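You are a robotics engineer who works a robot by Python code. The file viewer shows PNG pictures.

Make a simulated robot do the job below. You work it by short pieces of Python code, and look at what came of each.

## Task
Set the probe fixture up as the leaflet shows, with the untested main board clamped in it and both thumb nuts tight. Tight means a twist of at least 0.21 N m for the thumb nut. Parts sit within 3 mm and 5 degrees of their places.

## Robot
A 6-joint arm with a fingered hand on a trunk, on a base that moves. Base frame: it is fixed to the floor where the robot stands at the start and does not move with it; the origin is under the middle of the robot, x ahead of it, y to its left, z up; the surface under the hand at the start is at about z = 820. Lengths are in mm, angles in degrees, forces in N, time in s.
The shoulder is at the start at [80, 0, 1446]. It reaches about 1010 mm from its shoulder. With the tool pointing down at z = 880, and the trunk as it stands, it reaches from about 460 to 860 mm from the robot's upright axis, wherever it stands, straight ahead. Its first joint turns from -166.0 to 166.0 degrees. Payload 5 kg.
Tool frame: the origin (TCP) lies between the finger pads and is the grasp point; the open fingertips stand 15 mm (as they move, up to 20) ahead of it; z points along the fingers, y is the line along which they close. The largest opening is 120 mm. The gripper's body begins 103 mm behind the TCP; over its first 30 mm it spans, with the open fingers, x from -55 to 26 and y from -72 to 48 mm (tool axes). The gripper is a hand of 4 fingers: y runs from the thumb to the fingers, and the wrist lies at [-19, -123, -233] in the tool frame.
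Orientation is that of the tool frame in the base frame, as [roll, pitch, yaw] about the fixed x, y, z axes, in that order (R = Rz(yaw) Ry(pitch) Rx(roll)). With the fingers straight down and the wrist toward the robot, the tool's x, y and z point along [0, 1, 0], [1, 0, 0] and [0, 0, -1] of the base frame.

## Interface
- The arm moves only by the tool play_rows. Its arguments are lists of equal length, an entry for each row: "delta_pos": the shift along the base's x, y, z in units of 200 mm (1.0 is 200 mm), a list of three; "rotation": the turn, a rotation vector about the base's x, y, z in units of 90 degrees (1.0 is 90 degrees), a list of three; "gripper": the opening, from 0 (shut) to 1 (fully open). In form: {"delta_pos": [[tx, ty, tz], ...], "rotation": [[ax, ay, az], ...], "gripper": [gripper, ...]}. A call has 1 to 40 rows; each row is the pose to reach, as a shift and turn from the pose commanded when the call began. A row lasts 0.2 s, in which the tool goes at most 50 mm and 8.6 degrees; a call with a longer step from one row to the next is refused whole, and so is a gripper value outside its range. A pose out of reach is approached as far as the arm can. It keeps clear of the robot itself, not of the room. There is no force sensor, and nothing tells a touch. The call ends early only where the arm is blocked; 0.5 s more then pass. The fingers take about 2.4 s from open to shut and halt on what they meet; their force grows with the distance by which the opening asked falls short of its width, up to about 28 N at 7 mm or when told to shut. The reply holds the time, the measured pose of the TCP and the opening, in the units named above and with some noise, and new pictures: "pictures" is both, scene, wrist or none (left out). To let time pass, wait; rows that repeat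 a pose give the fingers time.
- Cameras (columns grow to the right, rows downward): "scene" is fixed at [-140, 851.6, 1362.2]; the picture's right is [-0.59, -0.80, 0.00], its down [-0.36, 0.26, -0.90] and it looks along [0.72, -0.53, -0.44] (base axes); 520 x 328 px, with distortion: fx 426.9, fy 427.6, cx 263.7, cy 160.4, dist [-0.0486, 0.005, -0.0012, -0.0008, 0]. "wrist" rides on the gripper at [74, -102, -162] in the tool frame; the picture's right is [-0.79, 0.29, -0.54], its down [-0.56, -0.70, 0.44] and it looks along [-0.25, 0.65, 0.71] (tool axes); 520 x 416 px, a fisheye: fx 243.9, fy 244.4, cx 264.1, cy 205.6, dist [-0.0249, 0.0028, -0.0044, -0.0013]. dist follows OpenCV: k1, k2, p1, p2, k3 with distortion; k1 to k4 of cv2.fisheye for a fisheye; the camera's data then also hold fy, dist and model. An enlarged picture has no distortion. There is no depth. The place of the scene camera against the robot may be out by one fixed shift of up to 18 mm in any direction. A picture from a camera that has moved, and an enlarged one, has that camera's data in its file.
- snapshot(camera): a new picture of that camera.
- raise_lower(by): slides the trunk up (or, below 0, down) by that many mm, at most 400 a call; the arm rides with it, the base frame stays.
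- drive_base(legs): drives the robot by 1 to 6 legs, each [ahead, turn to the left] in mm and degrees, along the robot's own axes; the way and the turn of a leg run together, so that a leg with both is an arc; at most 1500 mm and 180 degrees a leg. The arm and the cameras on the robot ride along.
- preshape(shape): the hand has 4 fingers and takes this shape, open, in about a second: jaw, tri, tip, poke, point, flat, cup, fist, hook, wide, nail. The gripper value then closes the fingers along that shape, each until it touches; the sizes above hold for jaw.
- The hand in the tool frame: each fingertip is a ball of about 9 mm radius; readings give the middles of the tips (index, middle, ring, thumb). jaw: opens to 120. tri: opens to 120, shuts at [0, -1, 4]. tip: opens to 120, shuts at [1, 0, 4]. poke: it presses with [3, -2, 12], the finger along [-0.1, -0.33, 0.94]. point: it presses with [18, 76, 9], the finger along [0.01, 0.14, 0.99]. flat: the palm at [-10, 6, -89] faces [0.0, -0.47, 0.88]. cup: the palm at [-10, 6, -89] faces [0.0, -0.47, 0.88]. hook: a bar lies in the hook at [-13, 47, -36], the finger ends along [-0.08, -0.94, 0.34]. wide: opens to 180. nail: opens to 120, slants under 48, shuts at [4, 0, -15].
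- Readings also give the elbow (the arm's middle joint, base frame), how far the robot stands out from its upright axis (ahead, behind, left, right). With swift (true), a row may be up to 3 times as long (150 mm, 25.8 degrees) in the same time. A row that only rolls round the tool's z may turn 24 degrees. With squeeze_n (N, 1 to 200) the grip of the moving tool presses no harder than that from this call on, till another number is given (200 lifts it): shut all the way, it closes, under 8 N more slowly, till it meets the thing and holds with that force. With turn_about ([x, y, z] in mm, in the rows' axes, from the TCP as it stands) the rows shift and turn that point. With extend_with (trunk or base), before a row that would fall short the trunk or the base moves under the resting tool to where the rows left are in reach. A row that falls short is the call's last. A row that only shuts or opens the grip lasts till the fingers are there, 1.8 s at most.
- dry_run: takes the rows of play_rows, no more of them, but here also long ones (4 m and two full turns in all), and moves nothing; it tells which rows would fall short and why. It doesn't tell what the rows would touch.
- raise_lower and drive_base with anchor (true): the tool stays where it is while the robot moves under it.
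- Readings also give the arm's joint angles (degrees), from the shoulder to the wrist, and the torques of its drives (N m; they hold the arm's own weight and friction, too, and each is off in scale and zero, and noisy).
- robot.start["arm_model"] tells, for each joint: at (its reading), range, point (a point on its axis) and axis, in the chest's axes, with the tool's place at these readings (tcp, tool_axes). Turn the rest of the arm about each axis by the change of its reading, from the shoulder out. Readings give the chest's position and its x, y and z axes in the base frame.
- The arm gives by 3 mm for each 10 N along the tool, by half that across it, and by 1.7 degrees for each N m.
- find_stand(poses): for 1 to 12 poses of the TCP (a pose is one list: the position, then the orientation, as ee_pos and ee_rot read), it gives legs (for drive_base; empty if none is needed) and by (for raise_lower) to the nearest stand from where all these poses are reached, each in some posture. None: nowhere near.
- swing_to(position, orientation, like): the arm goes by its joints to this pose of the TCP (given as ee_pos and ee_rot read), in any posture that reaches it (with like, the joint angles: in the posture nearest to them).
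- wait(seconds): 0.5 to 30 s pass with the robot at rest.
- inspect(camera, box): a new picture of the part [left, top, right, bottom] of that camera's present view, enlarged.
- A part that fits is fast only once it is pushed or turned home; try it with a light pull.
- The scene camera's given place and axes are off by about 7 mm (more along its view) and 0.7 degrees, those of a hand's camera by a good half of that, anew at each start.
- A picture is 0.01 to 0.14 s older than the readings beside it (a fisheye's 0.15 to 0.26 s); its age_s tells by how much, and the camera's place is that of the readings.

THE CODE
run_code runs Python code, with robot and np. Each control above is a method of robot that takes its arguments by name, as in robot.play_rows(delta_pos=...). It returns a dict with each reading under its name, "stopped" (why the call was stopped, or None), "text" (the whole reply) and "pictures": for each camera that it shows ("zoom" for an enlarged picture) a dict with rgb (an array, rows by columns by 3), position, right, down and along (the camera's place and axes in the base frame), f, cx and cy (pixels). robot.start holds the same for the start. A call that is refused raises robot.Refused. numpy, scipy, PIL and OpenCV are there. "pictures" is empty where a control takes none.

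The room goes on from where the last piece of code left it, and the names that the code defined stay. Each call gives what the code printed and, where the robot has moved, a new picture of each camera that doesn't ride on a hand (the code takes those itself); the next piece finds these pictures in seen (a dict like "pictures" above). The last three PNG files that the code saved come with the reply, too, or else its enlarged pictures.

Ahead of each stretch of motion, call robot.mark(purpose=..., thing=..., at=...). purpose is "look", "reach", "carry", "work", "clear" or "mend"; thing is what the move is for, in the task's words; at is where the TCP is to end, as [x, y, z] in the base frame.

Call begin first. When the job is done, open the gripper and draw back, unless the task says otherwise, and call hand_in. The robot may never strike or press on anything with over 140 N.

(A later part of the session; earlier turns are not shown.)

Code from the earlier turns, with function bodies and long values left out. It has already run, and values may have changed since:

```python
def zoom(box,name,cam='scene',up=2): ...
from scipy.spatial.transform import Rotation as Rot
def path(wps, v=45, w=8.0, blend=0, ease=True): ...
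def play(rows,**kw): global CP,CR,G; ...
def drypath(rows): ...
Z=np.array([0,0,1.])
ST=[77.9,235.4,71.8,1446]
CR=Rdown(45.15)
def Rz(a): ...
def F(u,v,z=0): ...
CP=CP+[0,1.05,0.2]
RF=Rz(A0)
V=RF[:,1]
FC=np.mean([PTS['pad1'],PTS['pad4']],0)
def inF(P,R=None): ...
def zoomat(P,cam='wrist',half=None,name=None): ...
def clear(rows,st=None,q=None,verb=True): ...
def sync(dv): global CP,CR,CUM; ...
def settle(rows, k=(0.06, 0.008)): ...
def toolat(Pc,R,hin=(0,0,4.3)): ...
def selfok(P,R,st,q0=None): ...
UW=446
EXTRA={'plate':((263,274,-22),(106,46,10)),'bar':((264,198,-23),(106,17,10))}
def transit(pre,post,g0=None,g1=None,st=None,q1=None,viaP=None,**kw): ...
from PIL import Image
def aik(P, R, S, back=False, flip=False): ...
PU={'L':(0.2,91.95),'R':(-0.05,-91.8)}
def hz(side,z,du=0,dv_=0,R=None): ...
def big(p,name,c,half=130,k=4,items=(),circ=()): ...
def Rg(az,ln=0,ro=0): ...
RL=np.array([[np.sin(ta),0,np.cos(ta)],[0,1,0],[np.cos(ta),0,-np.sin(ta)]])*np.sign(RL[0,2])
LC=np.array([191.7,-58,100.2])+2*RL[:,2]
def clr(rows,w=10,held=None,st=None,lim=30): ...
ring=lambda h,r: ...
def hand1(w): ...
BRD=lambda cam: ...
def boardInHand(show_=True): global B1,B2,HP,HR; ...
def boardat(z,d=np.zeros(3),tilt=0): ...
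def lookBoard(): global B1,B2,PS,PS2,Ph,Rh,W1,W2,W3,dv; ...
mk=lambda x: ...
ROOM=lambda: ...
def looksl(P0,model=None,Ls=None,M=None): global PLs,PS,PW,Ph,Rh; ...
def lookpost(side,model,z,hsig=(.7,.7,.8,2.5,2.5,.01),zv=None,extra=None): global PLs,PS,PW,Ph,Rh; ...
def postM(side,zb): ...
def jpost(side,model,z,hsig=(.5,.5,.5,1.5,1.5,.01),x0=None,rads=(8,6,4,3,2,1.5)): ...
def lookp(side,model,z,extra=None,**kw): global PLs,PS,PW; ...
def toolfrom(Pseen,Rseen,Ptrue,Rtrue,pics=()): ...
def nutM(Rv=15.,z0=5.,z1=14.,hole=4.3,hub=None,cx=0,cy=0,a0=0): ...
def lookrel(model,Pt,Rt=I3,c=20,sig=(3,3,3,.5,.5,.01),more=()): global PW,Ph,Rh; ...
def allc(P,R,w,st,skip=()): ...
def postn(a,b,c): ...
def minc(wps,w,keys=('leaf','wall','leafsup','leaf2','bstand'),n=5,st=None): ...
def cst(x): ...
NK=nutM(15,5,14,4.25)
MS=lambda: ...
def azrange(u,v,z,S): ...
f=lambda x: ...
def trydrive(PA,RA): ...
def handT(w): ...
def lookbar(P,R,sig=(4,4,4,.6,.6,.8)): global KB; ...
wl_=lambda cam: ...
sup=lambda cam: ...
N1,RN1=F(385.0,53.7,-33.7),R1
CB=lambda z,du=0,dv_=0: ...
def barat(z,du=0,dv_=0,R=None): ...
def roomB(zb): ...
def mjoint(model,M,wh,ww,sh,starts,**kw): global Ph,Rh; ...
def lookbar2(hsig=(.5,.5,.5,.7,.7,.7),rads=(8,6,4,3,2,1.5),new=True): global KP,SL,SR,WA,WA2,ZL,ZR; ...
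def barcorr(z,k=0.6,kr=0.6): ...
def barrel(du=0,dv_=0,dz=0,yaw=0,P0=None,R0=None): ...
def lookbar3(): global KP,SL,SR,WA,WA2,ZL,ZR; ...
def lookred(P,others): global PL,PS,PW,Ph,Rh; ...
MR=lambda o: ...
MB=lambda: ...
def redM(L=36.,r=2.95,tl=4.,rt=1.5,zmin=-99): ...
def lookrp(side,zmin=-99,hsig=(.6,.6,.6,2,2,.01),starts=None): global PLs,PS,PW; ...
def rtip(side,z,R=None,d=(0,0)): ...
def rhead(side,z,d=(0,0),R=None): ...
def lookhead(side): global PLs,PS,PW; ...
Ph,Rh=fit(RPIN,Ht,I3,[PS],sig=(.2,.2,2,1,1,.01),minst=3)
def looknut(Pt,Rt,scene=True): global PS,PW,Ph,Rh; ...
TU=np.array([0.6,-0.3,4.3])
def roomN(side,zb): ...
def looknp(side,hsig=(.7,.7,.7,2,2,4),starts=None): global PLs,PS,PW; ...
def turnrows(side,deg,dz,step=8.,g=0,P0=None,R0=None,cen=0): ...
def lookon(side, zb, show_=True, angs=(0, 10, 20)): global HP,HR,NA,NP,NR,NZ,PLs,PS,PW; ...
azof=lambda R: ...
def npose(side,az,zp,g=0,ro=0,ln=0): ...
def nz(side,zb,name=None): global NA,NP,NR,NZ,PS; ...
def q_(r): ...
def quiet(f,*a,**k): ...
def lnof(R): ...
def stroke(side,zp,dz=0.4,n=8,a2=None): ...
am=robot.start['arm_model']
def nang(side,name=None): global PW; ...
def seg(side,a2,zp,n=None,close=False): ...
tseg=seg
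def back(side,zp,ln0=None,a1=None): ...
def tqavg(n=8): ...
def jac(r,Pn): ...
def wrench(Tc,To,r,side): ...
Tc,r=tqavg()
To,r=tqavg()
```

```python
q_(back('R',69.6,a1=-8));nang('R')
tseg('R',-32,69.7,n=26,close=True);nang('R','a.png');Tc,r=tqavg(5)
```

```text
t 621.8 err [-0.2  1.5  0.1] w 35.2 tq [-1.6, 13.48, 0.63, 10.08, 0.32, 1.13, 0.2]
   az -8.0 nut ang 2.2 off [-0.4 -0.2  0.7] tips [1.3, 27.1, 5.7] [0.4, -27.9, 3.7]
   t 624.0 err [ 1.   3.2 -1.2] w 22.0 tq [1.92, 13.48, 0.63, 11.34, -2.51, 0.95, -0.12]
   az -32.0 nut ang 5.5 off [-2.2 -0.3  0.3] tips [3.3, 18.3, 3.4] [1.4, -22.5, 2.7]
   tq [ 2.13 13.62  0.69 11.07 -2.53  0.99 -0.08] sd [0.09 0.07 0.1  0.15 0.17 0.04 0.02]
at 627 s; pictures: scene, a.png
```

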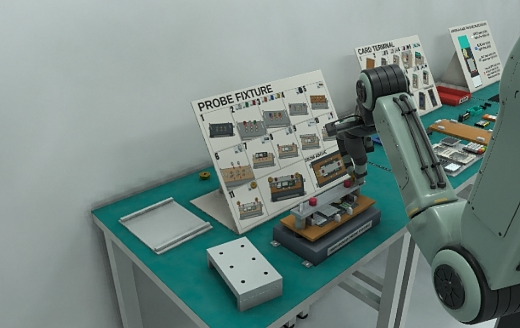

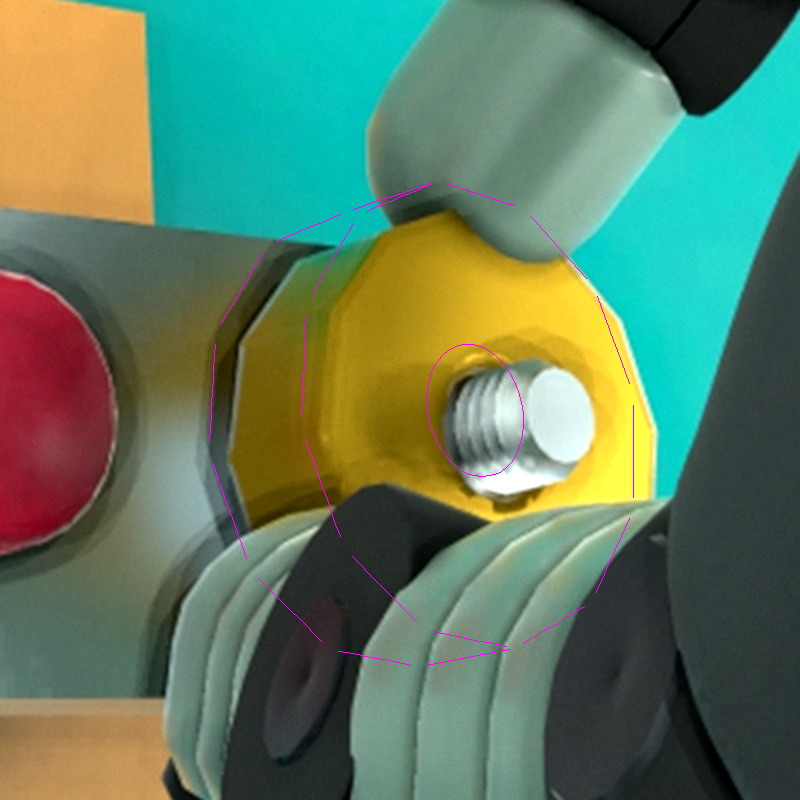

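```python
quiet(play,[(CP,CR,38/120)]);To,r=tqavg(5);wrench(Tc,To,r,'R');nang('R','a.png');nz('R',58,'b.png')
```

```text
tq [-1.77 13.72  0.7  10.4  -0.18  1.15  0.16] sd [0.07 0.05 0.04 0.06 0.01 0.01 0.01]
   hand on nut: force [-5.3 -6.4  1.8] moment [-0.01  0.   -0.21] sd [0.5  0.43 0.73 0.07 0.08 0.05] res [-0.05 -0.08  0.02 -0.01  0.    0.  ]
   az -32.0 nut ang 2.7 off [-0.7 -0.8  0.4] tips [-0.6, 27.9, 4.0] [0.0, -30.0, 2.8]
nut R [-0.01  0.   57.92] ang 3.4 score 492
at 631 s; pictures: scene, a.png, b.png
```

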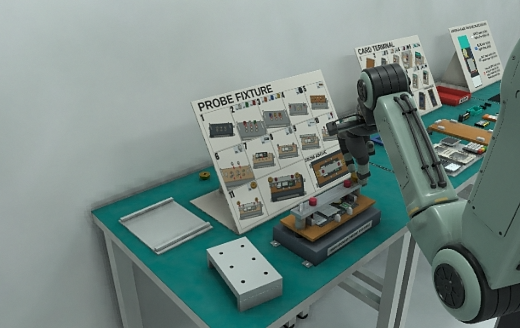

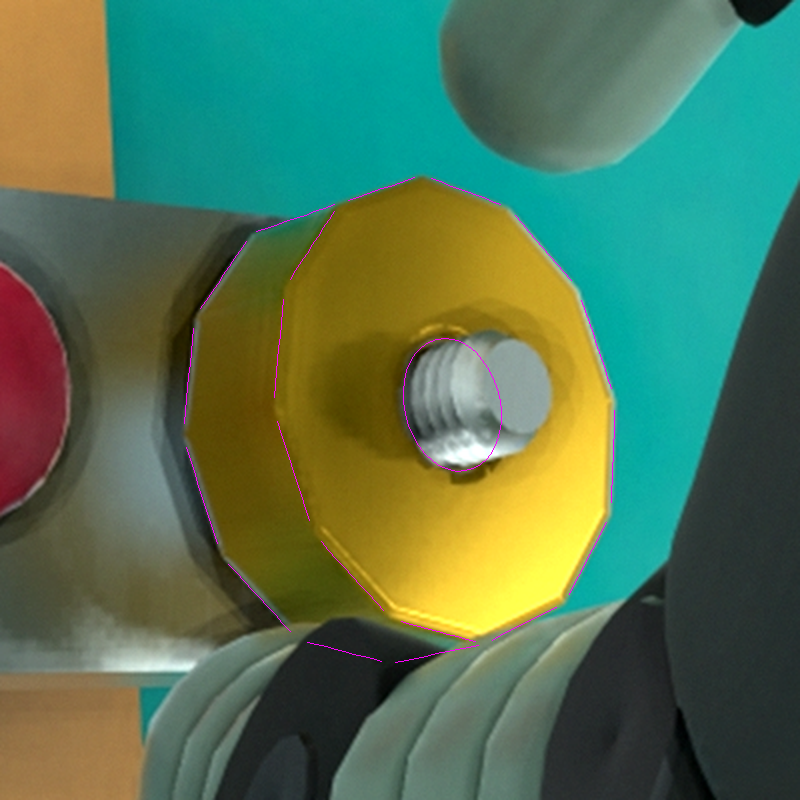

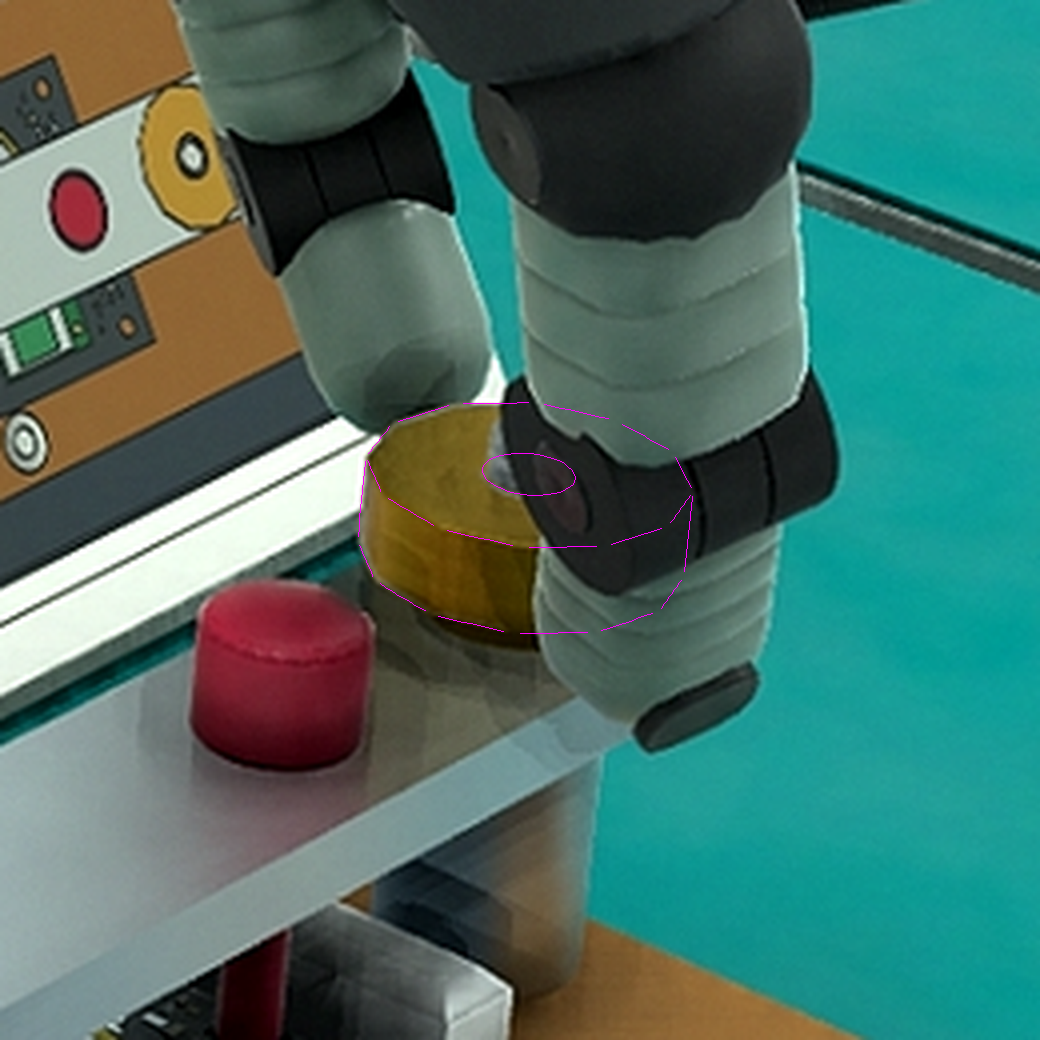

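```python
def wr2(tq,base,az,side='R',ln=-12):
    P,R,_=npose(side,az,70,ln=ln);q=aik(P,R,[ST])[0][0];r_=dict(r);r_['joint angles']=list(q)
    global CP
    c0=CP;CP=P
    try: x=wrench(np.array(tq),np.array(base),r_,side)
    finally: CP=c0
B50=[-1.82,14.55,0.75,10.1,-0.59,0.99,0.17]
for tq in ([-2.87,15.98,0.81,9.69,-0.1,1.34,0.3],[-3.03,15.42,0.7,9.82,-0.09,0.9,0.2],[-3.39,16.19,1.06,9.87,0.08,1.41,0.4],[-2.3,17.27,0.81,11.05,-0.41,1.86,0.27],[-2.04,14.89,0.81,9.87,-0.69,0.74,0.14],[-2.95,15.22,1.11,9.75,-0.23,0.95,0.19],[-3.09,16.36,0.64,10.6,-0.14,1.29,0.26],[-3.21,15.6,0.83,9.95,-0.11,1.08,0.3],[-2.33,15.3,0.7,9.55,-0.1,0.92,0.21],[-2.85,15.0,0.75,9.86,-0.25,0.77,0.19],[-2.2,14.96,0.8,10.05,-0.11,1.11,0.24],[-2.84,16.05,0.83,10.03,-0.19,1.32,0.34],[-3.32,15.75,0.62,10.8,-0.24,1.42,0.32],[-2.44,15.26,0.83,9.54,-0.24,1.18,0.27],[-2.98,15.18,0.72,9.85,0.01,1.02,0.33],[-1.36,14.39,0.81,9.61,-0.77,0.48,0.29],[-1.7,14.11,0.72,10.06,-0.64,0.69,0.39]): wr2(tq,B50,-51)
print('az -25');wr2([-3.24,13.92,0.7,10.93,0.5,0.84,0.33],[-1.77,13.65,0.7,10.35,-0.03,1.16,0.17],-25)
print('az -15');wr2([-1.48,13.26,0.68,9.67,0.29,0.88,0.41],[-1.75,13.55,0.7,10.2,0.18,1.15,0.17],-15)
```

```text
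hand on nut: force [ 2.6  0.9 -0.4] moment [-0.    0.05 -0.03] sd [0.44 0.45 0.7  0.07 0.08 0.05] res [-0.14  0.66 -0.35 -0.03 -0.02 -0.  ]
   hand on nut: force [0.8 2.2 0.4] moment [-0.01  0.05  0.02] sd [0.44 0.45 0.7  0.07 0.08 0.05] res [-0.15  0.74 -0.39 -0.03 -0.02 -0.  ]
   hand on nut: force [3.2 1.8 0. ] moment [-0.02  0.05 -0.1 ] sd [0.44 0.45 0.7  0.07 0.08 0.05] res [-0.22  0.54 -0.35 -0.04 -0.02 -0.  ]
   hand on nut: force [ 2.8 -0.3  2.4] moment [0.02 0.01 0.03] sd [0.44 0.45 0.7  0.07 0.08 0.05] res [ 0.08  0.4  -0.12  0.01 -0.01 -0.  ]
   hand on nut: force [-0.8  0.6  0.6] moment [-0.01  0.05 -0.04] sd [0.44 0.45 0.7  0.07 0.08 0.05] res [-0.2   0.58 -0.35 -0.04 -0.02 -0.  ]
   hand on nut: force [0.8 1.7 0.2] moment [-0.03  0.05  0.01] sd [0.44 0.45 0.7  0.07 0.08 0.05] res [-0.29  0.56 -0.38 -0.05 -0.02 -0.  ]
   hand on nut: force [1.7 1.9 2. ] moment [-0.01  0.04  0.  ] sd [0.44 0.45 0.7  0.07 0.08 0.05] res [-0.12  0.54 -0.29 -0.02 -0.02 -0.  ]
   hand on nut: force [1.6 2.1 0.5] moment [-0.03  0.05 -0.07] sd [0.44 0.45 0.7  0.07 0.08 0.05] res [-0.28  0.51 -0.36 -0.05 -0.02 -0.  ]
   hand on nut: force [ 1.   1.2 -0.7] moment [0.04 0.03 0.02] sd [0.44 0.45 0.7  0.07 0.08 0.05] res [ 0.19  0.87 -0.27  0.03 -0.03 -0.  ]
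   hand on nut: force [0.1 2.1 0.5] moment [-0.02  0.05 -0.02] sd [0.44 0.45 0.7  0.07 0.08 0.05] res [-0.21  0.57 -0.35 -0.04 -0.02 -0.  ]
   hand on nut: force [ 1.3  0.8 -0.4] moment [ 0.04 -0.01  0.03] sd [0.44 0.45 0.7  0.07 0.08 0.05] res [ 0.28  0.19  0.07  0.05 -0.01 -0.  ]
   hand on nut: force [2.3 1.1 0.4] moment [-0.01  0.04 -0.09] sd [0.44 0.45 0.7  0.07 0.08 0.05] res [-0.15  0.54 -0.31 -0.03 -0.02 -0.  ]
   hand on nut: force [2.  1.8 1.9] moment [-0.06  0.02 -0.06] sd [0.44 0.45 0.7  0.07 0.08 0.05] res [-0.4  -0.23 -0.11 -0.07  0.01  0.  ]
   hand on nut: force [ 1.8  0.4 -1. ] moment [-0.    0.03 -0.04] sd [0.44 0.45 0.7  0.07 0.08 0.05] res [-0.08  0.46 -0.24 -0.02 -0.02 -0.  ]
   hand on nut: force [ 1.6  2.1 -0.2] moment [ 0.    0.03 -0.08] sd [0.44 0.45 0.7  0.07 0.08 0.05] res [-0.06  0.38 -0.19 -0.01 -0.01 -0.  ]
   hand on nut: force [-1.3  0.4 -0.3] moment [ 0.03  0.03 -0.24] sd [0.44 0.45 0.7  0.07 0.08 0.05] res [ 0.08  0.66 -0.23  0.01 -0.02 -0.  ]
   hand on nut: force [-0.5  0.8 -0.1] moment [ 0.   -0.01 -0.29] sd [0.44 0.45 0.7  0.07 0.08 0.05] res [ 0.03 -0.07  0.05  0.01  0.    0.  ]
az -25
   hand on nut: force [-0.6  3.5  2.1] moment [-0.03  0.04 -0.1 ] sd [0.51 0.42 0.73 0.08 0.08 0.05] res [-0.32  0.36 -0.14 -0.06 -0.01 -0.  ]
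az -15
   hand on nut: force [-0.1  0.8 -0.8] moment [ 0.05 -0.01 -0.23] sd [0.53 0.4  0.73 0.08 0.08 0.05] res [ 0.32  0.37 -0.13  0.06 -0.02  0.  ]
at 631 s; pictures: none, as the robot has not moved
```

```python
print(EXTRA.keys());print(inF(N1,RN1))
p=zoom([140,130,270,240],'a.png',up=2)
```

```text
dict_keys(['stand', 'plateF', 'stopL', 'stopR', 'pinF0', 'pinF1', 'pinF2', 'pinF3', 'next', 'bstand', 'boardF', 'slvL', 'slvR', 'nut1', 'barF', 'redR', 'redL'])
uvz [385.   53.7 -33.7] rot [ 0.   -0.    2.84]
at 631 s; pictures: a.png
```

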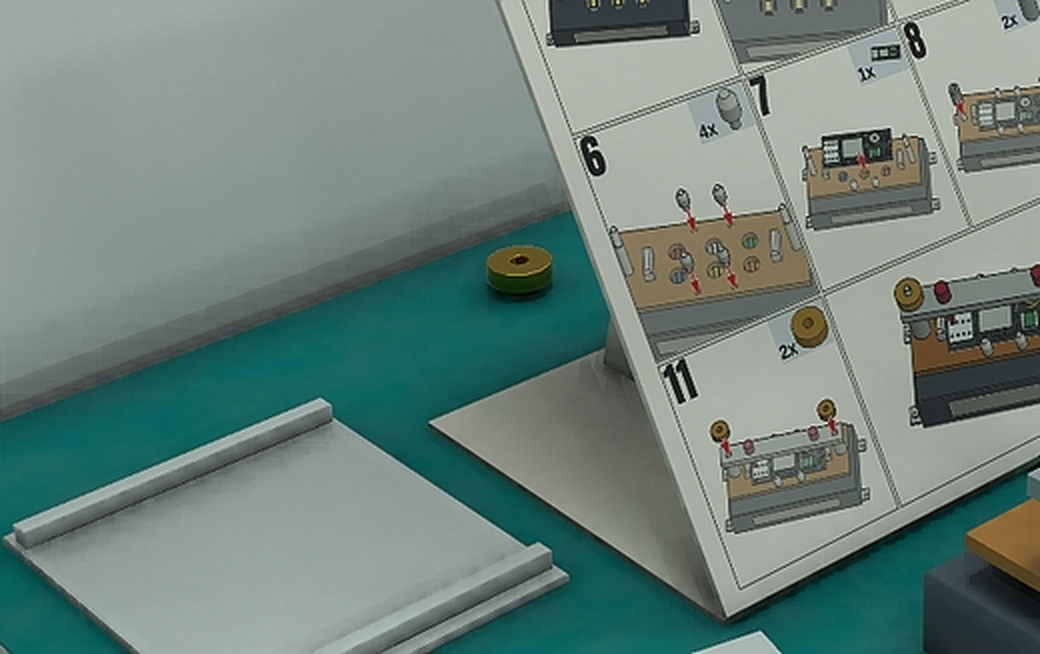

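```python
print(LC,UW,[ (LC+RL@[a*151.5,b*208.5,0]).round() for a in(-1,1) for b in(-1,1)],{k:EXTRA[k] for k in('stand','bstand','next')})
EXTRA['nutR']=([PU['R'][0],PU['R'][1],65.2],[15,15,7]);n1=EXTRA.pop('nut1')
res=[]
for zt in (1390,1360,1330):
    st=ST[:3]+[zt];res=[]
    for az in range(-10,36,3):
        for ln in range(-72,-36,3):
            for ro in (-8,-4,0,4,8):
                R=Rg(az,ln,ro);P=toolat(N1+11*Z,R,TU);a=allc(P,R,40,st)
                if a is None: continue
                c,q=a
                if abs(q[5])>113 or q[3]<12: continue
                c['table']+=14;k=min(c,key=c.get);res.append((round(c[k],1),k,az,ln,ro,{k:round(v) for k,v in c.items() if v<30},q.round().tolist()))
    res.sort(key=lambda x:-x[0]);print(zt)
    for x in res[:5]: print('  ',x)
    for x in [x for x in res if x[4]==0][:3]: print('  *',x)
```

```text
[193.44 -58.    99.21] 446 [array([118., 150., -32.]), array([ 118., -266.,  -32.]), array([268., 150., 231.]), array([ 268., -266.,  231.])] {'stand': ((263, 252, -27), (88, 70, 6)), 'bstand': ((381.5, -184, -27.3), (29, 58, 6)), 'next': ((150, -900, -14), (260, 520, 19))}
1390
   (11.2, 'wall', 14, -60, -4, {'leaf': 16, 'wall': 11, 'table': 14, 'stand': 12}, [56.0, 45.0, 0.0, 25.0, -73.0, -40.0, 17.0])
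   (11.1, 'wall', 11, -57, 0, {'leaf': 15, 'wall': 11, 'table': 15, 'stand': 14}, [56.0, 45.0, 0.0, 25.0, -73.0, -40.0, 22.0])
   (10.0, 'wall', 8, -54, 4, {'leaf': 14, 'wall': 10, 'table': 13, 'stand': 16}, [56.0, 44.0, 0.0, 27.0, -73.0, -41.0, 27.0])
   (9.8, 'wall', 17, -60, -8, {'leaf': 11, 'wall': 10, 'table': 12, 'stand': 19}, [56.0, 44.0, 0.0, 29.0, -66.0, -39.0, 5.0])
   (9.7, 'leaf', 14, -57, -4, {'leaf': 10, 'wall': 10, 'table': 14, 'stand': 22}, [57.0, 44.0, 0.0, 29.0, -66.0, -40.0, 10.0])
  * (11.1, 'wall', 11, -57, 0, {'leaf': 15, 'wall': 11, 'table': 15, 'stand': 14}, [56.0, 45.0, 0.0, 25.0, -73.0, -40.0, 22.0])
  * (8.2, 'wall', 8, -54, 0, {'leaf': 15, 'wall': 8, 'table': 15, 'stand': 24}, [56.0, 48.0, 0.0, 21.0, -71.0, -42.0, 24.0])
  * (8.0, 'leaf', 11, -54, 0, {'leaf': 8, 'wall': 11, 'table': 15, 'stand': 24}, [57.0, 43.0, 0.0, 31.0, -66.0, -40.0, 16.0])
1360
   (11.2, 'wall', 14, -60, -4, {'leaf': 16, 'wall': 11, 'table': 14, 'stand': 12}, [56.0, 41.0, 0.0, 39.0, -63.0, -43.0, 3.0])
   (11.1, 'wall', 11, -57, 0, {'leaf': 15, 'wall': 11, 'table': 15, 'stand': 14}, [56.0, 41.0, 0.0, 39.0, -63.0, -44.0, 9.0])
   (10.0, 'wall', 8, -54, 4, {'leaf': 14, 'wall': 10, 'table': 13, 'stand': 16}, [56.0, 40.0, 0.0, 40.0, -64.0, -44.0, 14.0])
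   (9.8, 'wall', 17, -60, -8, {'leaf': 11, 'wall': 10, 'table': 12, 'stand': 19}, [56.0, 40.0, 0.0, 41.0, -57.0, -43.0, -7.0])
   (9.6, 'wall', 5, -51, 8, {'leaf': 12, 'wall': 10, 'table': 11, 'stand': 18}, [56.0, 40.0, 0.0, 41.0, -65.0, -45.0, 20.0])
  * (11.1, 'wall', 11, -57, 0, {'leaf': 15, 'wall': 11, 'table': 15, 'stand': 14}, [56.0, 41.0, 0.0, 39.0, -63.0, -44.0, 9.0])
  * (8.4, 'wall', 8, -57, 0, {'leaf': 21, 'wall': 8, 'table': 15, 'stand': 14}, [55.0, 44.0, 0.0, 34.0, -66.0, -46.0, 14.0])
  * (8.2, 'wall', 8, -54, 0, {'leaf': 15, 'wall': 8, 'table': 15, 'stand': 24}, [56.0, 43.0, 0.0, 37.0, -61.0, -46.0, 10.0])
1330
   (11.2, 'wall', 14, -60, -4, {'leaf': 16, 'wall': 11, 'table': 14, 'stand': 12}, [56.0, 39.0, 0.0, 48.0, -57.0, -47.0, -5.0])
   (11.1, 'wall', 11, -57, 0, {'leaf': 15, 'wall': 11, 'table': 15, 'stand': 14}, [56.0, 39.0, 0.0, 48.0, -57.0, -47.0, 0.0])
   (10.0, 'wall', 8, -54, 4, {'leaf': 14, 'wall': 10, 'table': 13, 'stand': 16}, [56.0, 38.0, 0.0, 49.0, -58.0, -48.0, 6.0])
   (9.8, 'wall', 17, -60, -8, {'leaf': 11, 'wall': 10, 'table': 12, 'stand': 19}, [56.0, 39.0, 0.0, 49.0, -52.0, -47.0, -14.0])
   (9.6, 'wall', 5, -51, 8, {'leaf': 12, 'wall': 10, 'table': 11, 'stand': 18}, [56.0, 38.0, 0.0, 49.0, -59.0, -48.0, 12.0])
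  * (11.1, 'wall', 11, -57, 0, {'leaf': 15, 'wall': 11, 'table': 15, 'stand': 14}, [56.0, 39.0, 0.0, 48.0, -57.0, -47.0, 0.0])
  * (8.4, 'wall', 8, -57, 0, {'leaf': 20, 'wall': 8, 'table': 15, 'stand': 14}, [55.0, 41.0, 0.0, 44.0, -60.0, -49.0, 5.0])
  * (8.2, 'wall', 8, -54, 0, {'leaf': 15, 'wall': 8, 'table': 15, 'stand': 24}, [56.0, 41.0, 0.0, 46.0, -55.0, -50.0, 2.0])
at 631 s; pictures: none, as the robot has not moved
```

```python
RG1=Rg(11.5,-57,-0.5);PG1=toolat(N1+11*Z,RG1,TU);print(RF.T@RG1[:,2],RF.T@RG1[:,1])
for d in ([0,0,0],[0,15,10],[0,30,20],[-2,60,35],[-4,100,55],[-10,130,80],[-20,160,110]):
    c,q=allc(PG1+RF@d,RG1,40,ST);print(d,{k:round(v) for k,v in c.items() if v<45},q.round())
print(drypath([(PG1+RF@[0,30,20],RG1,0),(PG1,RG1,0),(PG1+RF@[6,-6,-3],RG1,0)]))
PL1=PG1+RF@[-1,34,22]
pre=[(CP+22*Z,CR,40/120,20)];post=[(PG1+RF@[-8,125,75],RG1,40/120,40),(PL1,RG1,40/120,25)]
rows=settle(transit(pre,post,g0=40/120,g1=40/120,margin=28));clr(rows,w=40,lim=45);b,qs,_=clear(rows);print(len(rows),drypath(rows))
for (P,R,g),q in list(zip(rows,qs))[::2]: print((RF.T@(P-FC)).round(),q.round())
```

```text
[ 0.16 -0.82 -0.54] [ 0.98  0.2  -0.01]
[0, 0, 0] {'leaf': 14, 'wall': 11, 'leafsup': 33, 'table': 2, 'stand': 15} [ 56.  44.   0.  26. -72. -40.  20.]
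[0, 15, 10] {'leaf': 29, 'wall': 11, 'leafsup': 40, 'table': 12, 'stand': 25} [ 55.  43.   0.  31. -69. -42.  16.]
[0, 30, 20] {'leaf': 41, 'wall': 11, 'table': 22, 'stand': 35} [ 53.  43.   0.  34. -67. -45.  14.]
[-2, 60, 35] {'wall': 13, 'table': 37} [ 51.  42.   0.  37. -64. -48.  12.]
[-4, 100, 55] {'wall': 15} [ 47.  43.   0.  40. -63. -53.  10.]
[-10, 130, 80] {'wall': 21} [ 44.  42.   0.  45. -61. -58.   7.]
[-20, 160, 110] {'wall': 31} [ 42.  41.   0.  51. -59. -63.   3.]
every row is in reach
plan cost 674.1 lim 0.0 len 698.0 {'leaf': 26.3, 'wall': 21.6, 'leafsup': 28.2}
{'leaf': (24.5, 12, 19), 'wall': (12.4, 22, 9), 'leafsup': (23.5, 10, 17), 'postR': (11.4, 1, 15), 'table': (23.5, 23, 15), 'stand': (37.0, 23, 85), 'stopR': (34.7, 0, 15), 'boardF': (40.0, 0, 15), 'slvR': (20.1, 0, 15), 'barF': (9.4, 0, 15), 'redR': (12.9, 0, 15), 'nutR': (0.0, 0, 15)}
clear {'leaf': (24.5, 12, 19), 'wall': (12.4, 22, 9), 'leafsup': (29.5, 10, 19), 'postR': (14.0, 0, 15), 'table': (23.5, 23, 15), 'slvR': (24.1, 0, 15), 'barF': (13.7, 0, 15), 'redR': (14.3, 0, 15), 'nutR': (2.0, 0, 15)} ikerr 0.0001 qend [ 53.  42.   0.  35. -66. -45.  13.] J6 min -101.0
24 every row is in reach
[  0. -92.  84.] [ 88.   1.   0. 128. -13. -93.  -3.]
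[ 50. -97. 134.] [ 85.  10.   0. 126. -16. -97.  -6.]
[119. -91. 189.] [  80.   21.    0.  120.  -20. -100.   -9.]
[186. -64. 242.] [  74.   31.    0.  112.  -24. -101.  -12.]
[251. -15. 278.] [  67.   40.    0.  101.  -29. -100.  -15.]
[307.  51. 276.] [ 59.  45.   0.  87. -35. -95. -16.]
[344. 113. 225.] [ 52.  47.   0.  72. -41. -86. -14.]
[361. 155. 148.] [ 47.  45.   0.  59. -49. -74.  -8.]
[374. 178.  67.] [ 45.  42.   0.  46. -59. -59.   4.]
[380. 145.  33.] [ 48.  42.   0.  42. -62. -52.   9.]
[383. 102.   8.] [ 52.  42.   0.  37. -65. -47.  12.]
[384.  91.   2.] [ 53.  42.   0.  35. -66. -45.  13.]
at 631 s; pictures: scene
```

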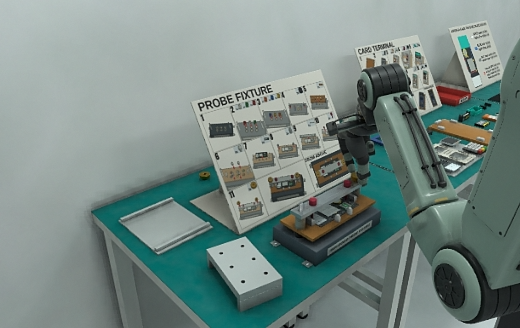

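```python
post=[(PG1+RF@[-25,135,75],RG1,40/120,40),(PG1+RF@[-6,80,45],RG1,40/120,30),(PL1,RG1,40/120,22)]
RA={}
for nm,via in (('top',None),('side',[(F(40,120,130),Rg(-10,-25)),(F(230,300,110),Rg(5,-48))])):
    rows=settle(transit(pre,post,g0=40/120,g1=40/120,margin=36,viaP=via));clr(rows,w=40,lim=45);b,qs,_=clear(rows);print(len(rows),drypath(rows));RA[nm]=rows
    for (P,R,g),q in list(zip(rows,qs))[::2]: print((RF.T@(P-FC)).round(),q.round())
```

```text
plan cost 780.2 lim 0.0 len 757.0 {'leaf': 35.1, 'wall': 35.2, 'leafsup': 35.1}
{'leaf': (32.2, 14, 19), 'wall': (12.4, 24, 9), 'leafsup': (29.8, 10, 17), 'postR': (11.4, 1, 15), 'table': (23.5, 24, 15), 'stand': (37.0, 25, 85), 'plateF': (44.9, 0, 15), 'stopR': (34.5, 0, 15), 'boardF': (39.9, 0, 15), 'slvR': (20.0, 0, 15), 'barF': (9.3, 0, 15), 'redR': (12.9, 0, 15), 'nutR': (-0.0, 0, 15)}
clear {'wall': (12.4, 24, 9), 'leafsup': (29.8, 10, 17), 'postR': (13.9, 0, 15), 'table': (23.5, 24, 15), 'slvR': (23.8, 0, 15), 'barF': (13.4, 0, 15), 'redR': (14.2, 0, 15), 'nutR': (1.8, 0, 15)} ikerr 0.0001 qend [ 53.  42.   0.  35. -66. -45.  13.] J6 min -96.0
26 every row is in reach
[  0. -92.  84.] [ 88.   1.   0. 128. -13. -93.  -3.]
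[ 48. -97. 132.] [ 86.   9.   0. 127. -15. -96.  -5.]
[117. -94. 187.] [ 81.  18.   0. 122. -18. -96.  -7.]
[183. -72. 241.] [ 75.  28.   0. 116. -22. -96.  -8.]
[245. -30. 285.] [ 69.  36.   0. 108. -28. -95.  -9.]
[299.  35. 303.] [ 60.  42.   0.  97. -34. -93.  -9.]
[335. 109. 278.] [ 52.  45.   0.  84. -42. -88.  -7.]
[351. 168. 215.] [ 46.  45.   0.  71. -49. -81.  -4.]
[355. 197. 133.] [ 43.  42.   0.  59. -55. -71.   0.]
[361. 187.  56.] [ 44.  39.   0.  50. -60. -59.   5.]
[377. 140.  27.] [ 49.  41.   0.  41. -62. -52.   9.]
[383. 100.   7.] [ 52.  42.   0.  36. -65. -47.  12.]
[384.  91.   2.] [ 53.  42.   0.  35. -66. -45.  13.]
plan cost 422.0 lim 0.0 len 565.0 {'leaf': 35.3, 'postR': 37.3, 'barF': 35.5, 'redR': 24.2, 'nutR': 31.1}
{'leaf': (33.3, 9, 0), 'wall': (12.4, 20, 9), 'postR': (14.5, 0, 15), 'table': (23.5, 20, 15), 'stand': (37.0, 21, 85), 'plateF': (44.8, 0, 15), 'stopR': (34.4, 0, 15), 'boardF': (39.7, 0, 15), 'slvR': (19.9, 0, 15), 'barF': (9.2, 0, 15), 'redR': (12.8, 0, 15), 'nutR': (-0.1, 0, 15)}
clear {'wall': (12.4, 20, 9), 'postR': (13.9, 0, 15), 'table': (23.5, 20, 15), 'slvR': (23.5, 0, 15), 'barF': (13.1, 0, 15), 'redR': (14.1, 0, 15), 'nutR': (1.6, 0, 15)} ikerr 0.0001 qend [ 53.  42.   0.  35. -66. -45.  13.] J6 min -102.0
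22 every row is in reach
[  0. -92.  83.] [ 88.   1.   0. 128. -13. -93.  -3.]
[ 21. -40. 113.] [ 77.   3.   0. 131. -22. -98.  -2.]
[ 50.  39. 132.] [  61.    6.    0.  130.  -32. -101.    0.]
[ 85. 118. 138.] [  48.   10.    0.  124.  -40. -101.    0.]
[138. 184. 127.] [ 40.  16.   0. 111. -45. -97.  -1.]
[212. 219. 104.] [ 38.  24.   0.  92. -48. -87.  -1.]
[294. 215.  77.] [ 40.  32.   0.  70. -53. -73.   1.]
[360. 186.  52.] [ 44.  39.   0.  50. -60. -59.   5.]
[377. 139.  26.] [ 49.  41.   0.  41. -63. -51.   9.]
[383. 100.   7.] [ 52.  42.   0.  36. -65. -46.  12.]
[384.  91.   2.] [ 53.  42.   0.  35. -66. -45.  13.]
at 631 s; pictures: scene
```

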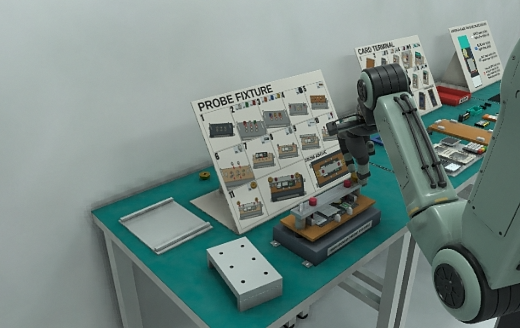

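```python
pre=[(CP+27*Z,CR,40/120,16)]
rows=settle(transit(pre,post,g0=40/120,g1=40/120,margin=36,viaP=[(F(40,120,130),Rg(-10,-25)),(F(230,300,110),Rg(5,-48))]));o=clr(rows,w=40,lim=35);t=drypath(rows);print(t);assert 'every row' in t and o['leaf'][0]>28
print([(RF.T@(P-FC)).round().tolist() for P,R,g in rows[:4]])
robot.mark(purpose='reach',thing='second thumb nut',at=[float(x) for x in PG1])
play(rows)
dv=lookrel(NK,N1,RN1,c=9,sig=(3,3,3,.4,.4,3));print(dv)
PS=zoomat([N1+40*Z+30*V],'scene',name='b.png');r_=robot.snapshot(camera='wrist');Image.fromarray(np.asarray(r_['pictures']['wrist']['rgb']).astype(np.uint8)).resize((1040,832)).save('c.png')
```

```text
plan cost 417.5 lim 0.0 len 563.0 {'leaf': 35.6, 'postR': 36.7, 'barF': 38.7, 'redR': 27.2, 'nutR': 32.8}
{'leaf': (32.1, 9, 0), 'wall': (12.4, 20, 9), 'postR': (14.5, 0, 15), 'table': (23.5, 20, 15), 'stopR': (33.7, 0, 15), 'slvR': (19.3, 0, 15), 'barF': (8.6, 0, 15), 'redR': (12.7, 0, 15), 'nutR': (-0.2, 0, 15)}
every row is in reach
[[0.0, -92.0, 82.0], [2.0, -88.0, 98.0], [14.0, -61.0, 111.0], [29.0, -20.0, 123.0]]
t 635.6 stop None pos [788.1, 393.2, 857.8] err [ 0.27 -0.93  0.87] rerr [0.51 0.98 0.43] w 38.4
  q [53.4, 41.9, 0.0, 36.4, -63.1, -45.3, 10.0] tq [-1.69, 31.01, 0.58, 11.35, -1.13, 0.26, 0.16] chest [-16.0, 296.2, 1388.7] tips [[-0.6, 27.9, 4.0], [-10.7, -3.9, -56.3], [-32.9, -7.8, -66.3], [0.0, -30.0, 2.8]]
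1076.07 [10.18 -7.88 50.67] [-47.9  -0.7 -31.4]
1074.4 [10.35 -8.09 50.16] [-47.9  -0.7 -31.4]
1072.77 [10.24 -7.96 50.48] [-47.9  -0.7 -31.4]
1071.92 [10.29 -8.03 50.32] [-47.9  -0.7 -31.4]
fit d [ 0.    0.04  0.04 -0.11 -0.25 -0.13] sd [0.62 0.72 0.22 0.22 0.24 1.77] n [206] inl 0.87
uvz [383.    53.17 -33.87] rot [-0.34 -0.51  2.36]
tool true-cmd [1.97 0.53 0.38 0.27 0.55 0.47]
[1.97 0.53 0.38 0.27 0.55 0.47]
at 636 s; pictures: scene, a.png, b.png, c.png
```

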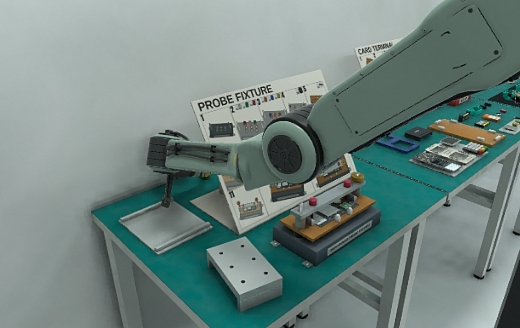

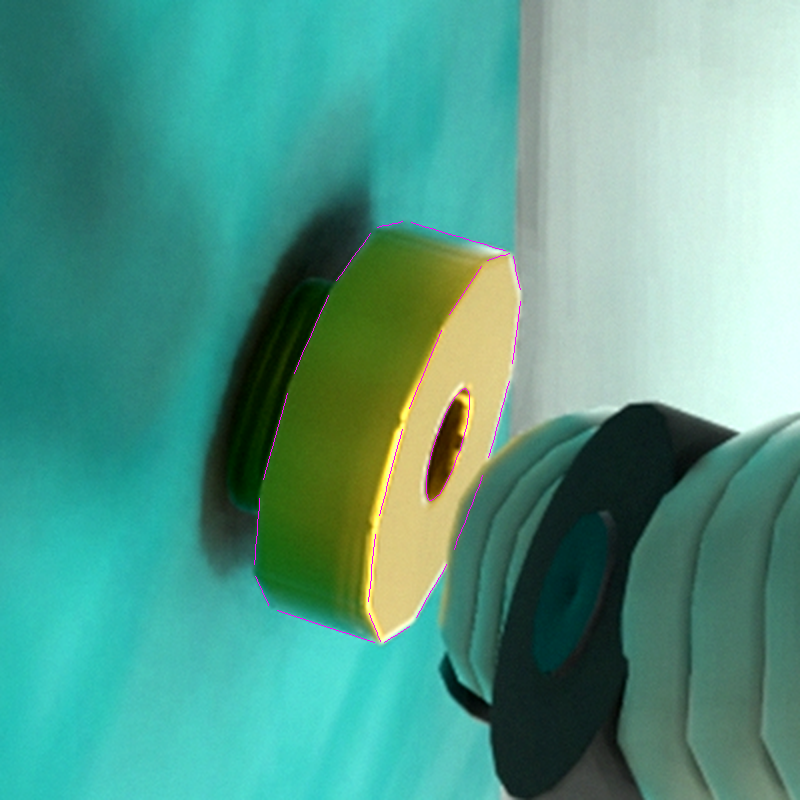

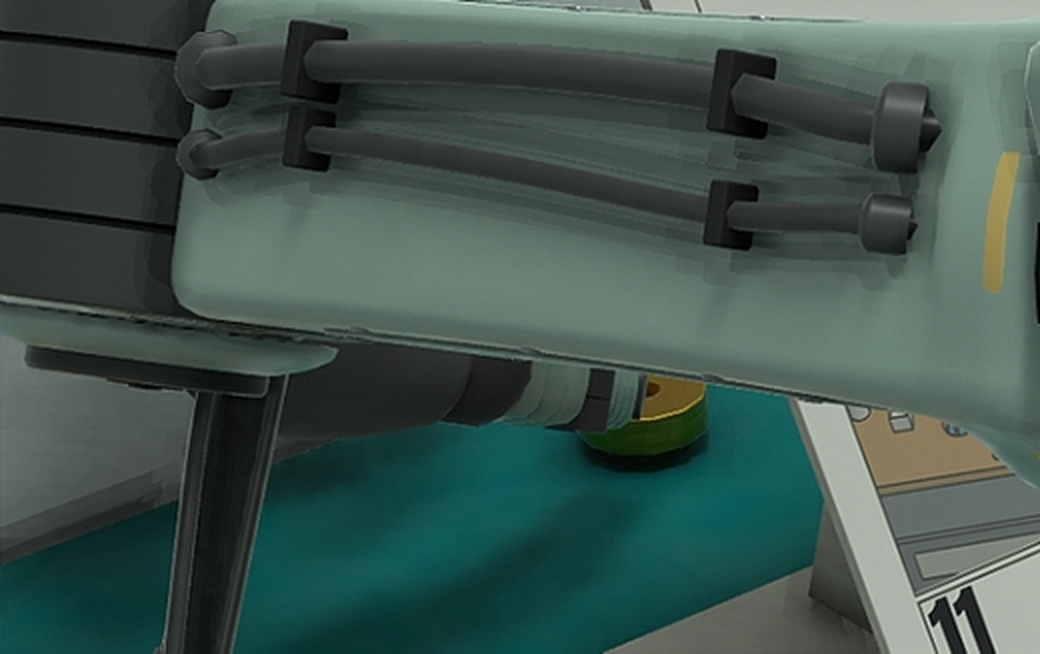

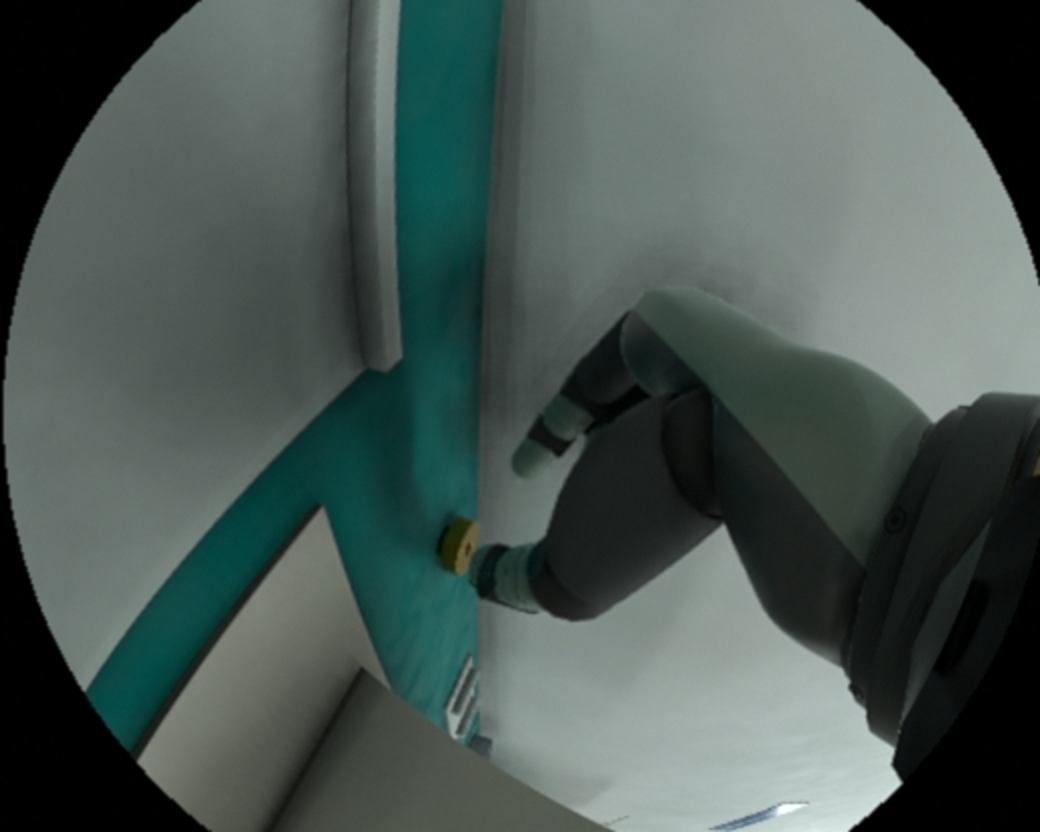

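```python
sync(dv)
e=PG1+RF@[0,0,1.5]
rows=settle(path([(e+RF@[0,10,6],RG1,39/120,14),(e,RG1,38/120,8)],blend=0.4));clr(rows,w=38,lim=25);print(drypath(rows))
play(rows)
dv=lookrel(NK,N1,RN1,c=9,sig=(3,3,3,.4,.4,3));print('knob pt in tool',CR.T@(Ph+11*Rh[:,2]-CP))
PS=zoomat([N1+10*Z],'scene');big(PS,'b.png',N1+10*Z,150,3,[(NK,N1,RN1)])
```

```text
{'leaf': (14.1, 5, 102), 'wall': (10.8, 0, 9), 'table': (3.0, 5, 15), 'stand': (16.5, 5, 85)}
every row is in reach
t 637.2 stop None pos [790.3, 361.1, 835.3] err [-1.99  0.7  -1.13] rerr [-0.07  0.2  -0.13] w 38.4
  q [56.1, 43.4, 0.0, 28.9, -70.1, -40.9, 17.8] tq [-1.65, 31.33, 0.96, 10.62, -1.05, -0.01, 0.2] chest [-16.1, 296.2, 1388.7] tips [[-0.6, 27.9, 4.0], [-10.7, -3.9, -56.3], [-32.9, -7.8, -66.3], [0.0, -30.0, 2.8]]
1166.09 [10.69  1.   12.39] [-48.1  -0.6 -31.1]
1160.1 [10.7   1.   12.38] [-48.1  -0.6 -31.1]
1160.01 [10.71  0.98 12.36] [-48.1  -0.6 -31.1]
1157.78 [10.73  0.95 12.3 ] [-48.1  -0.6 -31.1]
fit d [ 0.03 -0.02 -0.01  0.03 -0.03 -0.03] sd [0.47 0.43 0.11 0.16 0.18 1.33] n [206] inl 0.91
uvz [386.45  52.66 -34.09] rot [ 0.14 -0.16  2.71]
tool true-cmd [-1.52  0.93  0.38 -0.16  0.14  0.13]
knob pt in tool [1.45 0.9  6.44]
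at 637 s; pictures: scene, a.png, b.png
```

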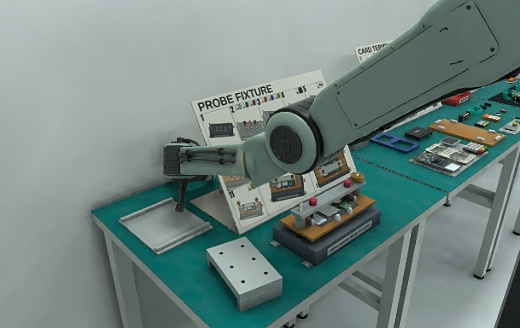

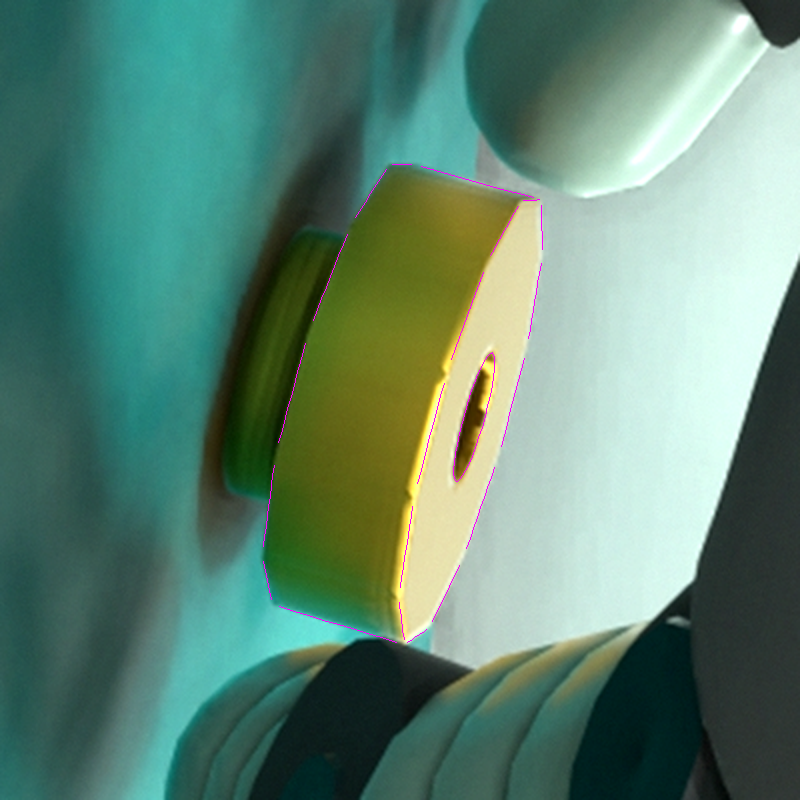

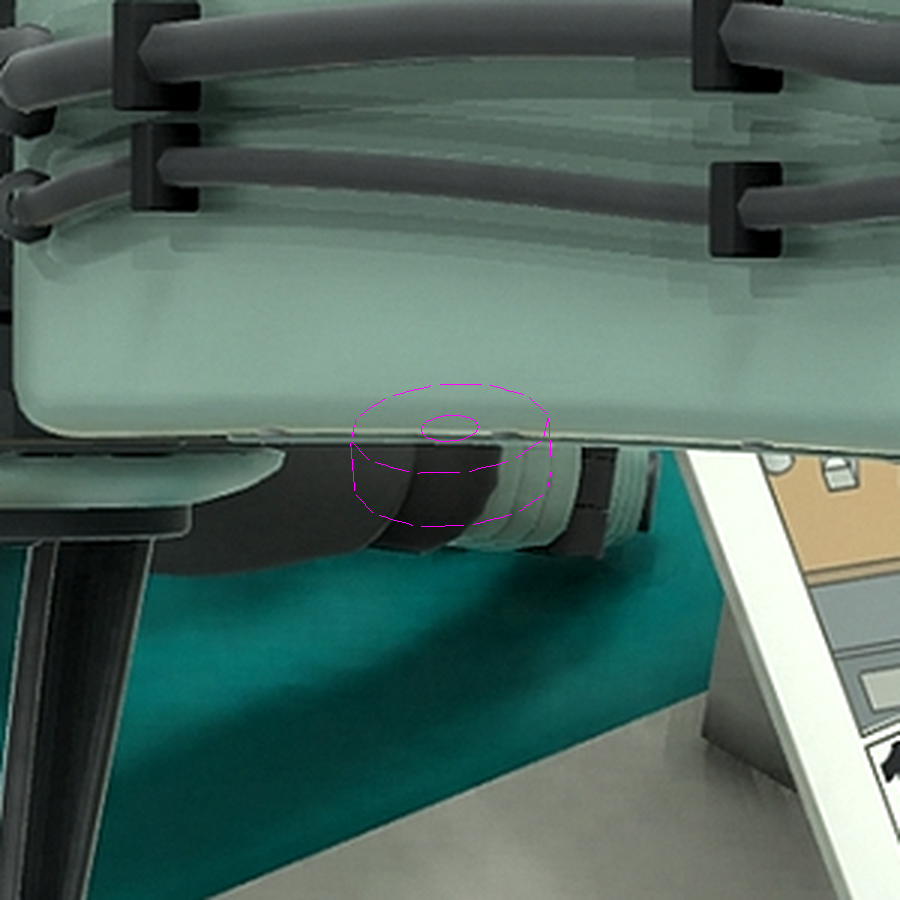

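```python
e=CP+0.9*(Ph+10.9*Z-(CP+CR@TU));Pn_=Ph.copy();Rn_=Rh.copy()
play([(e,CR,35/120)]+[(e,CR,0)],squeeze_n=8)
dv=lookrel(NK,Pn_,Rn_,c=9,sig=(3,3,3,1.5,1.5,5));print('knob pt in tool',CR.T@(Ph+11*Rh[:,2]-CP))
```

```text
t 638.9 stop None pos [791.7, 360.2, 832.9] err [-1.99  0.6  -1.75] rerr [-0.07  0.2  -0.13] w 24.7
  q [56.2, 44.3, 0.0, 26.7, -71.5, -40.4, 19.6] tq [-1.83, 30.69, 0.79, 10.9, -1.07, -0.09, 0.16] chest [-16.3, 296.3, 1388.7] tips [[1.2, 19.7, 4.7], [-10.5, -4.1, -61.1], [-33.0, -8.3, -70.6], [0.0, -24.4, 2.4]]
865.62 [ 9.15 -0.78  9.62] [-48.3  -0.1 -30.9]
861.79 [ 9.26 -0.98  9.36] [-48.3  -0.  -30.9]
860.2 [ 9.14 -0.76  9.66] [-48.3  -0.1 -30.9]
859.81 [ 9.11 -0.71  9.72] [-48.3  -0.1 -30.9]
fit d [-0.5   0.41  0.1   0.01  0.11 -0.22] sd [0.93 0.76 0.19 0.2  0.27 1.29] n [157] inl 0.94
uvz [385.26  53.29 -32.95] rot [0.34 0.58 0.6 ]
tool true-cmd [ 0.98 -0.48 -1.14 -0.1  -0.77  2.11]
knob pt in tool [ 0.09 -1.14  3.2 ]
at 639 s; pictures: scene, a.png
```

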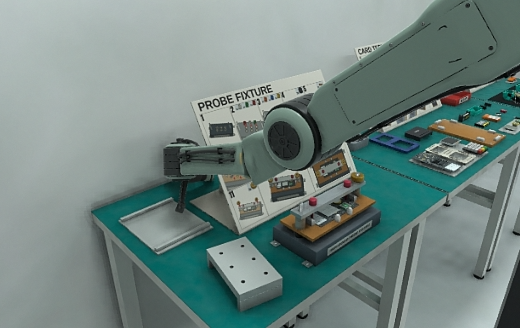

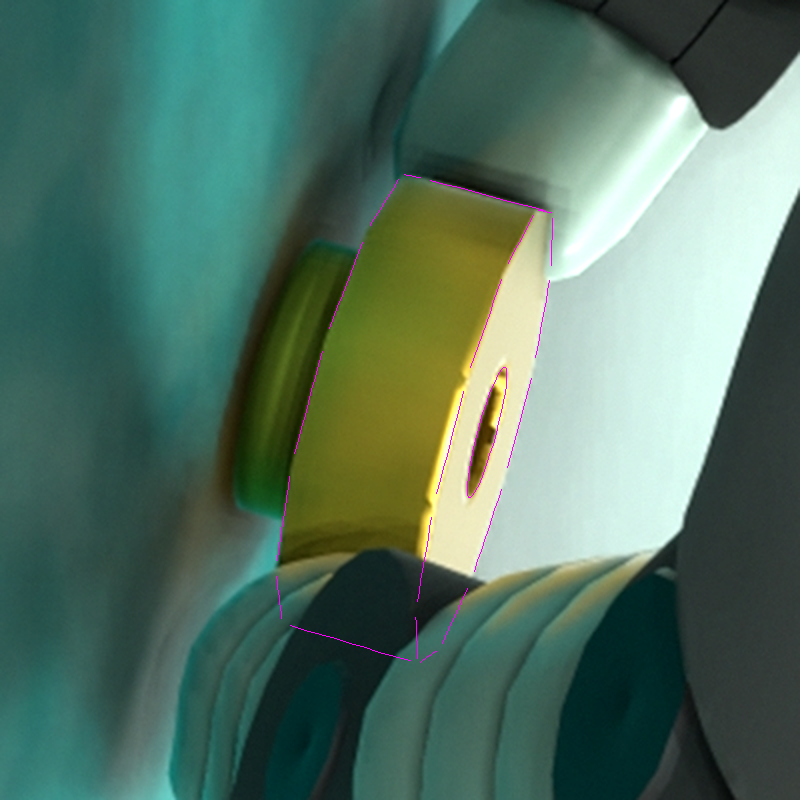

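```python
HP=CR.T@(Ph-CP);HR=CR.T@Rh
Hn=np.array([np.r_[HP+HR@[10*np.cos(a),10*np.sin(a),8],8] for a in np.radians(np.arange(0,360,60))])
for az in range(-30,61,10):
    R=Rz(az-11.5)@RG1;P=hz('L',64,R=R)[0];c,q=allc(P,R,25,ST);print(az,{k:round(v) for k,v in c.items() if v<30},q.round(),selfok(P,R,ST)[:40])
```

```text
-30 {'postL': 5, 'slvL': 16, 'barF': 7, 'redL': 12} [  38.    6.    0.  105.  -69. -110.    7.] ok [  38.    6.    0.  105.  -69. -110. 
-20 {'postL': 6, 'slvL': 17, 'barF': 7, 'redL': 16} [  37.    1.    0.  111.  -67. -103.    3.] ok [  37.    1.    0.  111.  -67. -103. 
-10 {'postL': 6, 'slvL': 17, 'barF': 7, 'redL': 20} [ 36.  -4.   0. 116. -64. -95.  -1.] ok [ 36.  -4.   0. 116. -64. -96.  -1.]
0 {'postL': 6, 'slvL': 17, 'barF': 7, 'redL': 22} [ 36.  -9.   0. 122. -60. -87.  -6.] ok [ 36.  -9.   0. 122. -60. -87.  -6.]
10 {'postL': 6, 'slvL': 17, 'barF': 7, 'redL': 18} [ 38. -15.   0. 127. -55. -78. -11.] ok [ 38. -15.   0. 127. -55. -78. -11.]
20 {'postL': 6, 'slvL': 17, 'barF': 7, 'redL': 15} [ 41. -20.   0. 130. -48. -67. -18.] row 36: the arm would meet the robot's b
30 {'postL': 6, 'slvL': 16, 'barF': 7, 'redL': 11} [ 48. -25.   0. 133. -36. -55. -30.] row 35: the arm would meet the robot's b
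40 {'postL': 6, 'slvL': 16, 'barF': 7, 'redL': 8} [ 58. -28.   0. 135. -16. -45. -52.] ok [ 58. -28.   0. 135. -16. -45. -52.]
50 {'postL': 6, 'slvL': 16, 'barF': 7, 'redL': 5} [ 71. -30.   0. 136.  13. -44. -83.] ok [ 71. -30.   0. 136.  13. -44. -83.]
60 {'postL': 6, 'slvL': 16, 'barF': 7, 'redL': 2} [  83.  -28.    0.  135.   37.  -54. -109.] ok [  83.  -28.    0.  135.   37.  -54.
at 639 s; pictures: scene
```

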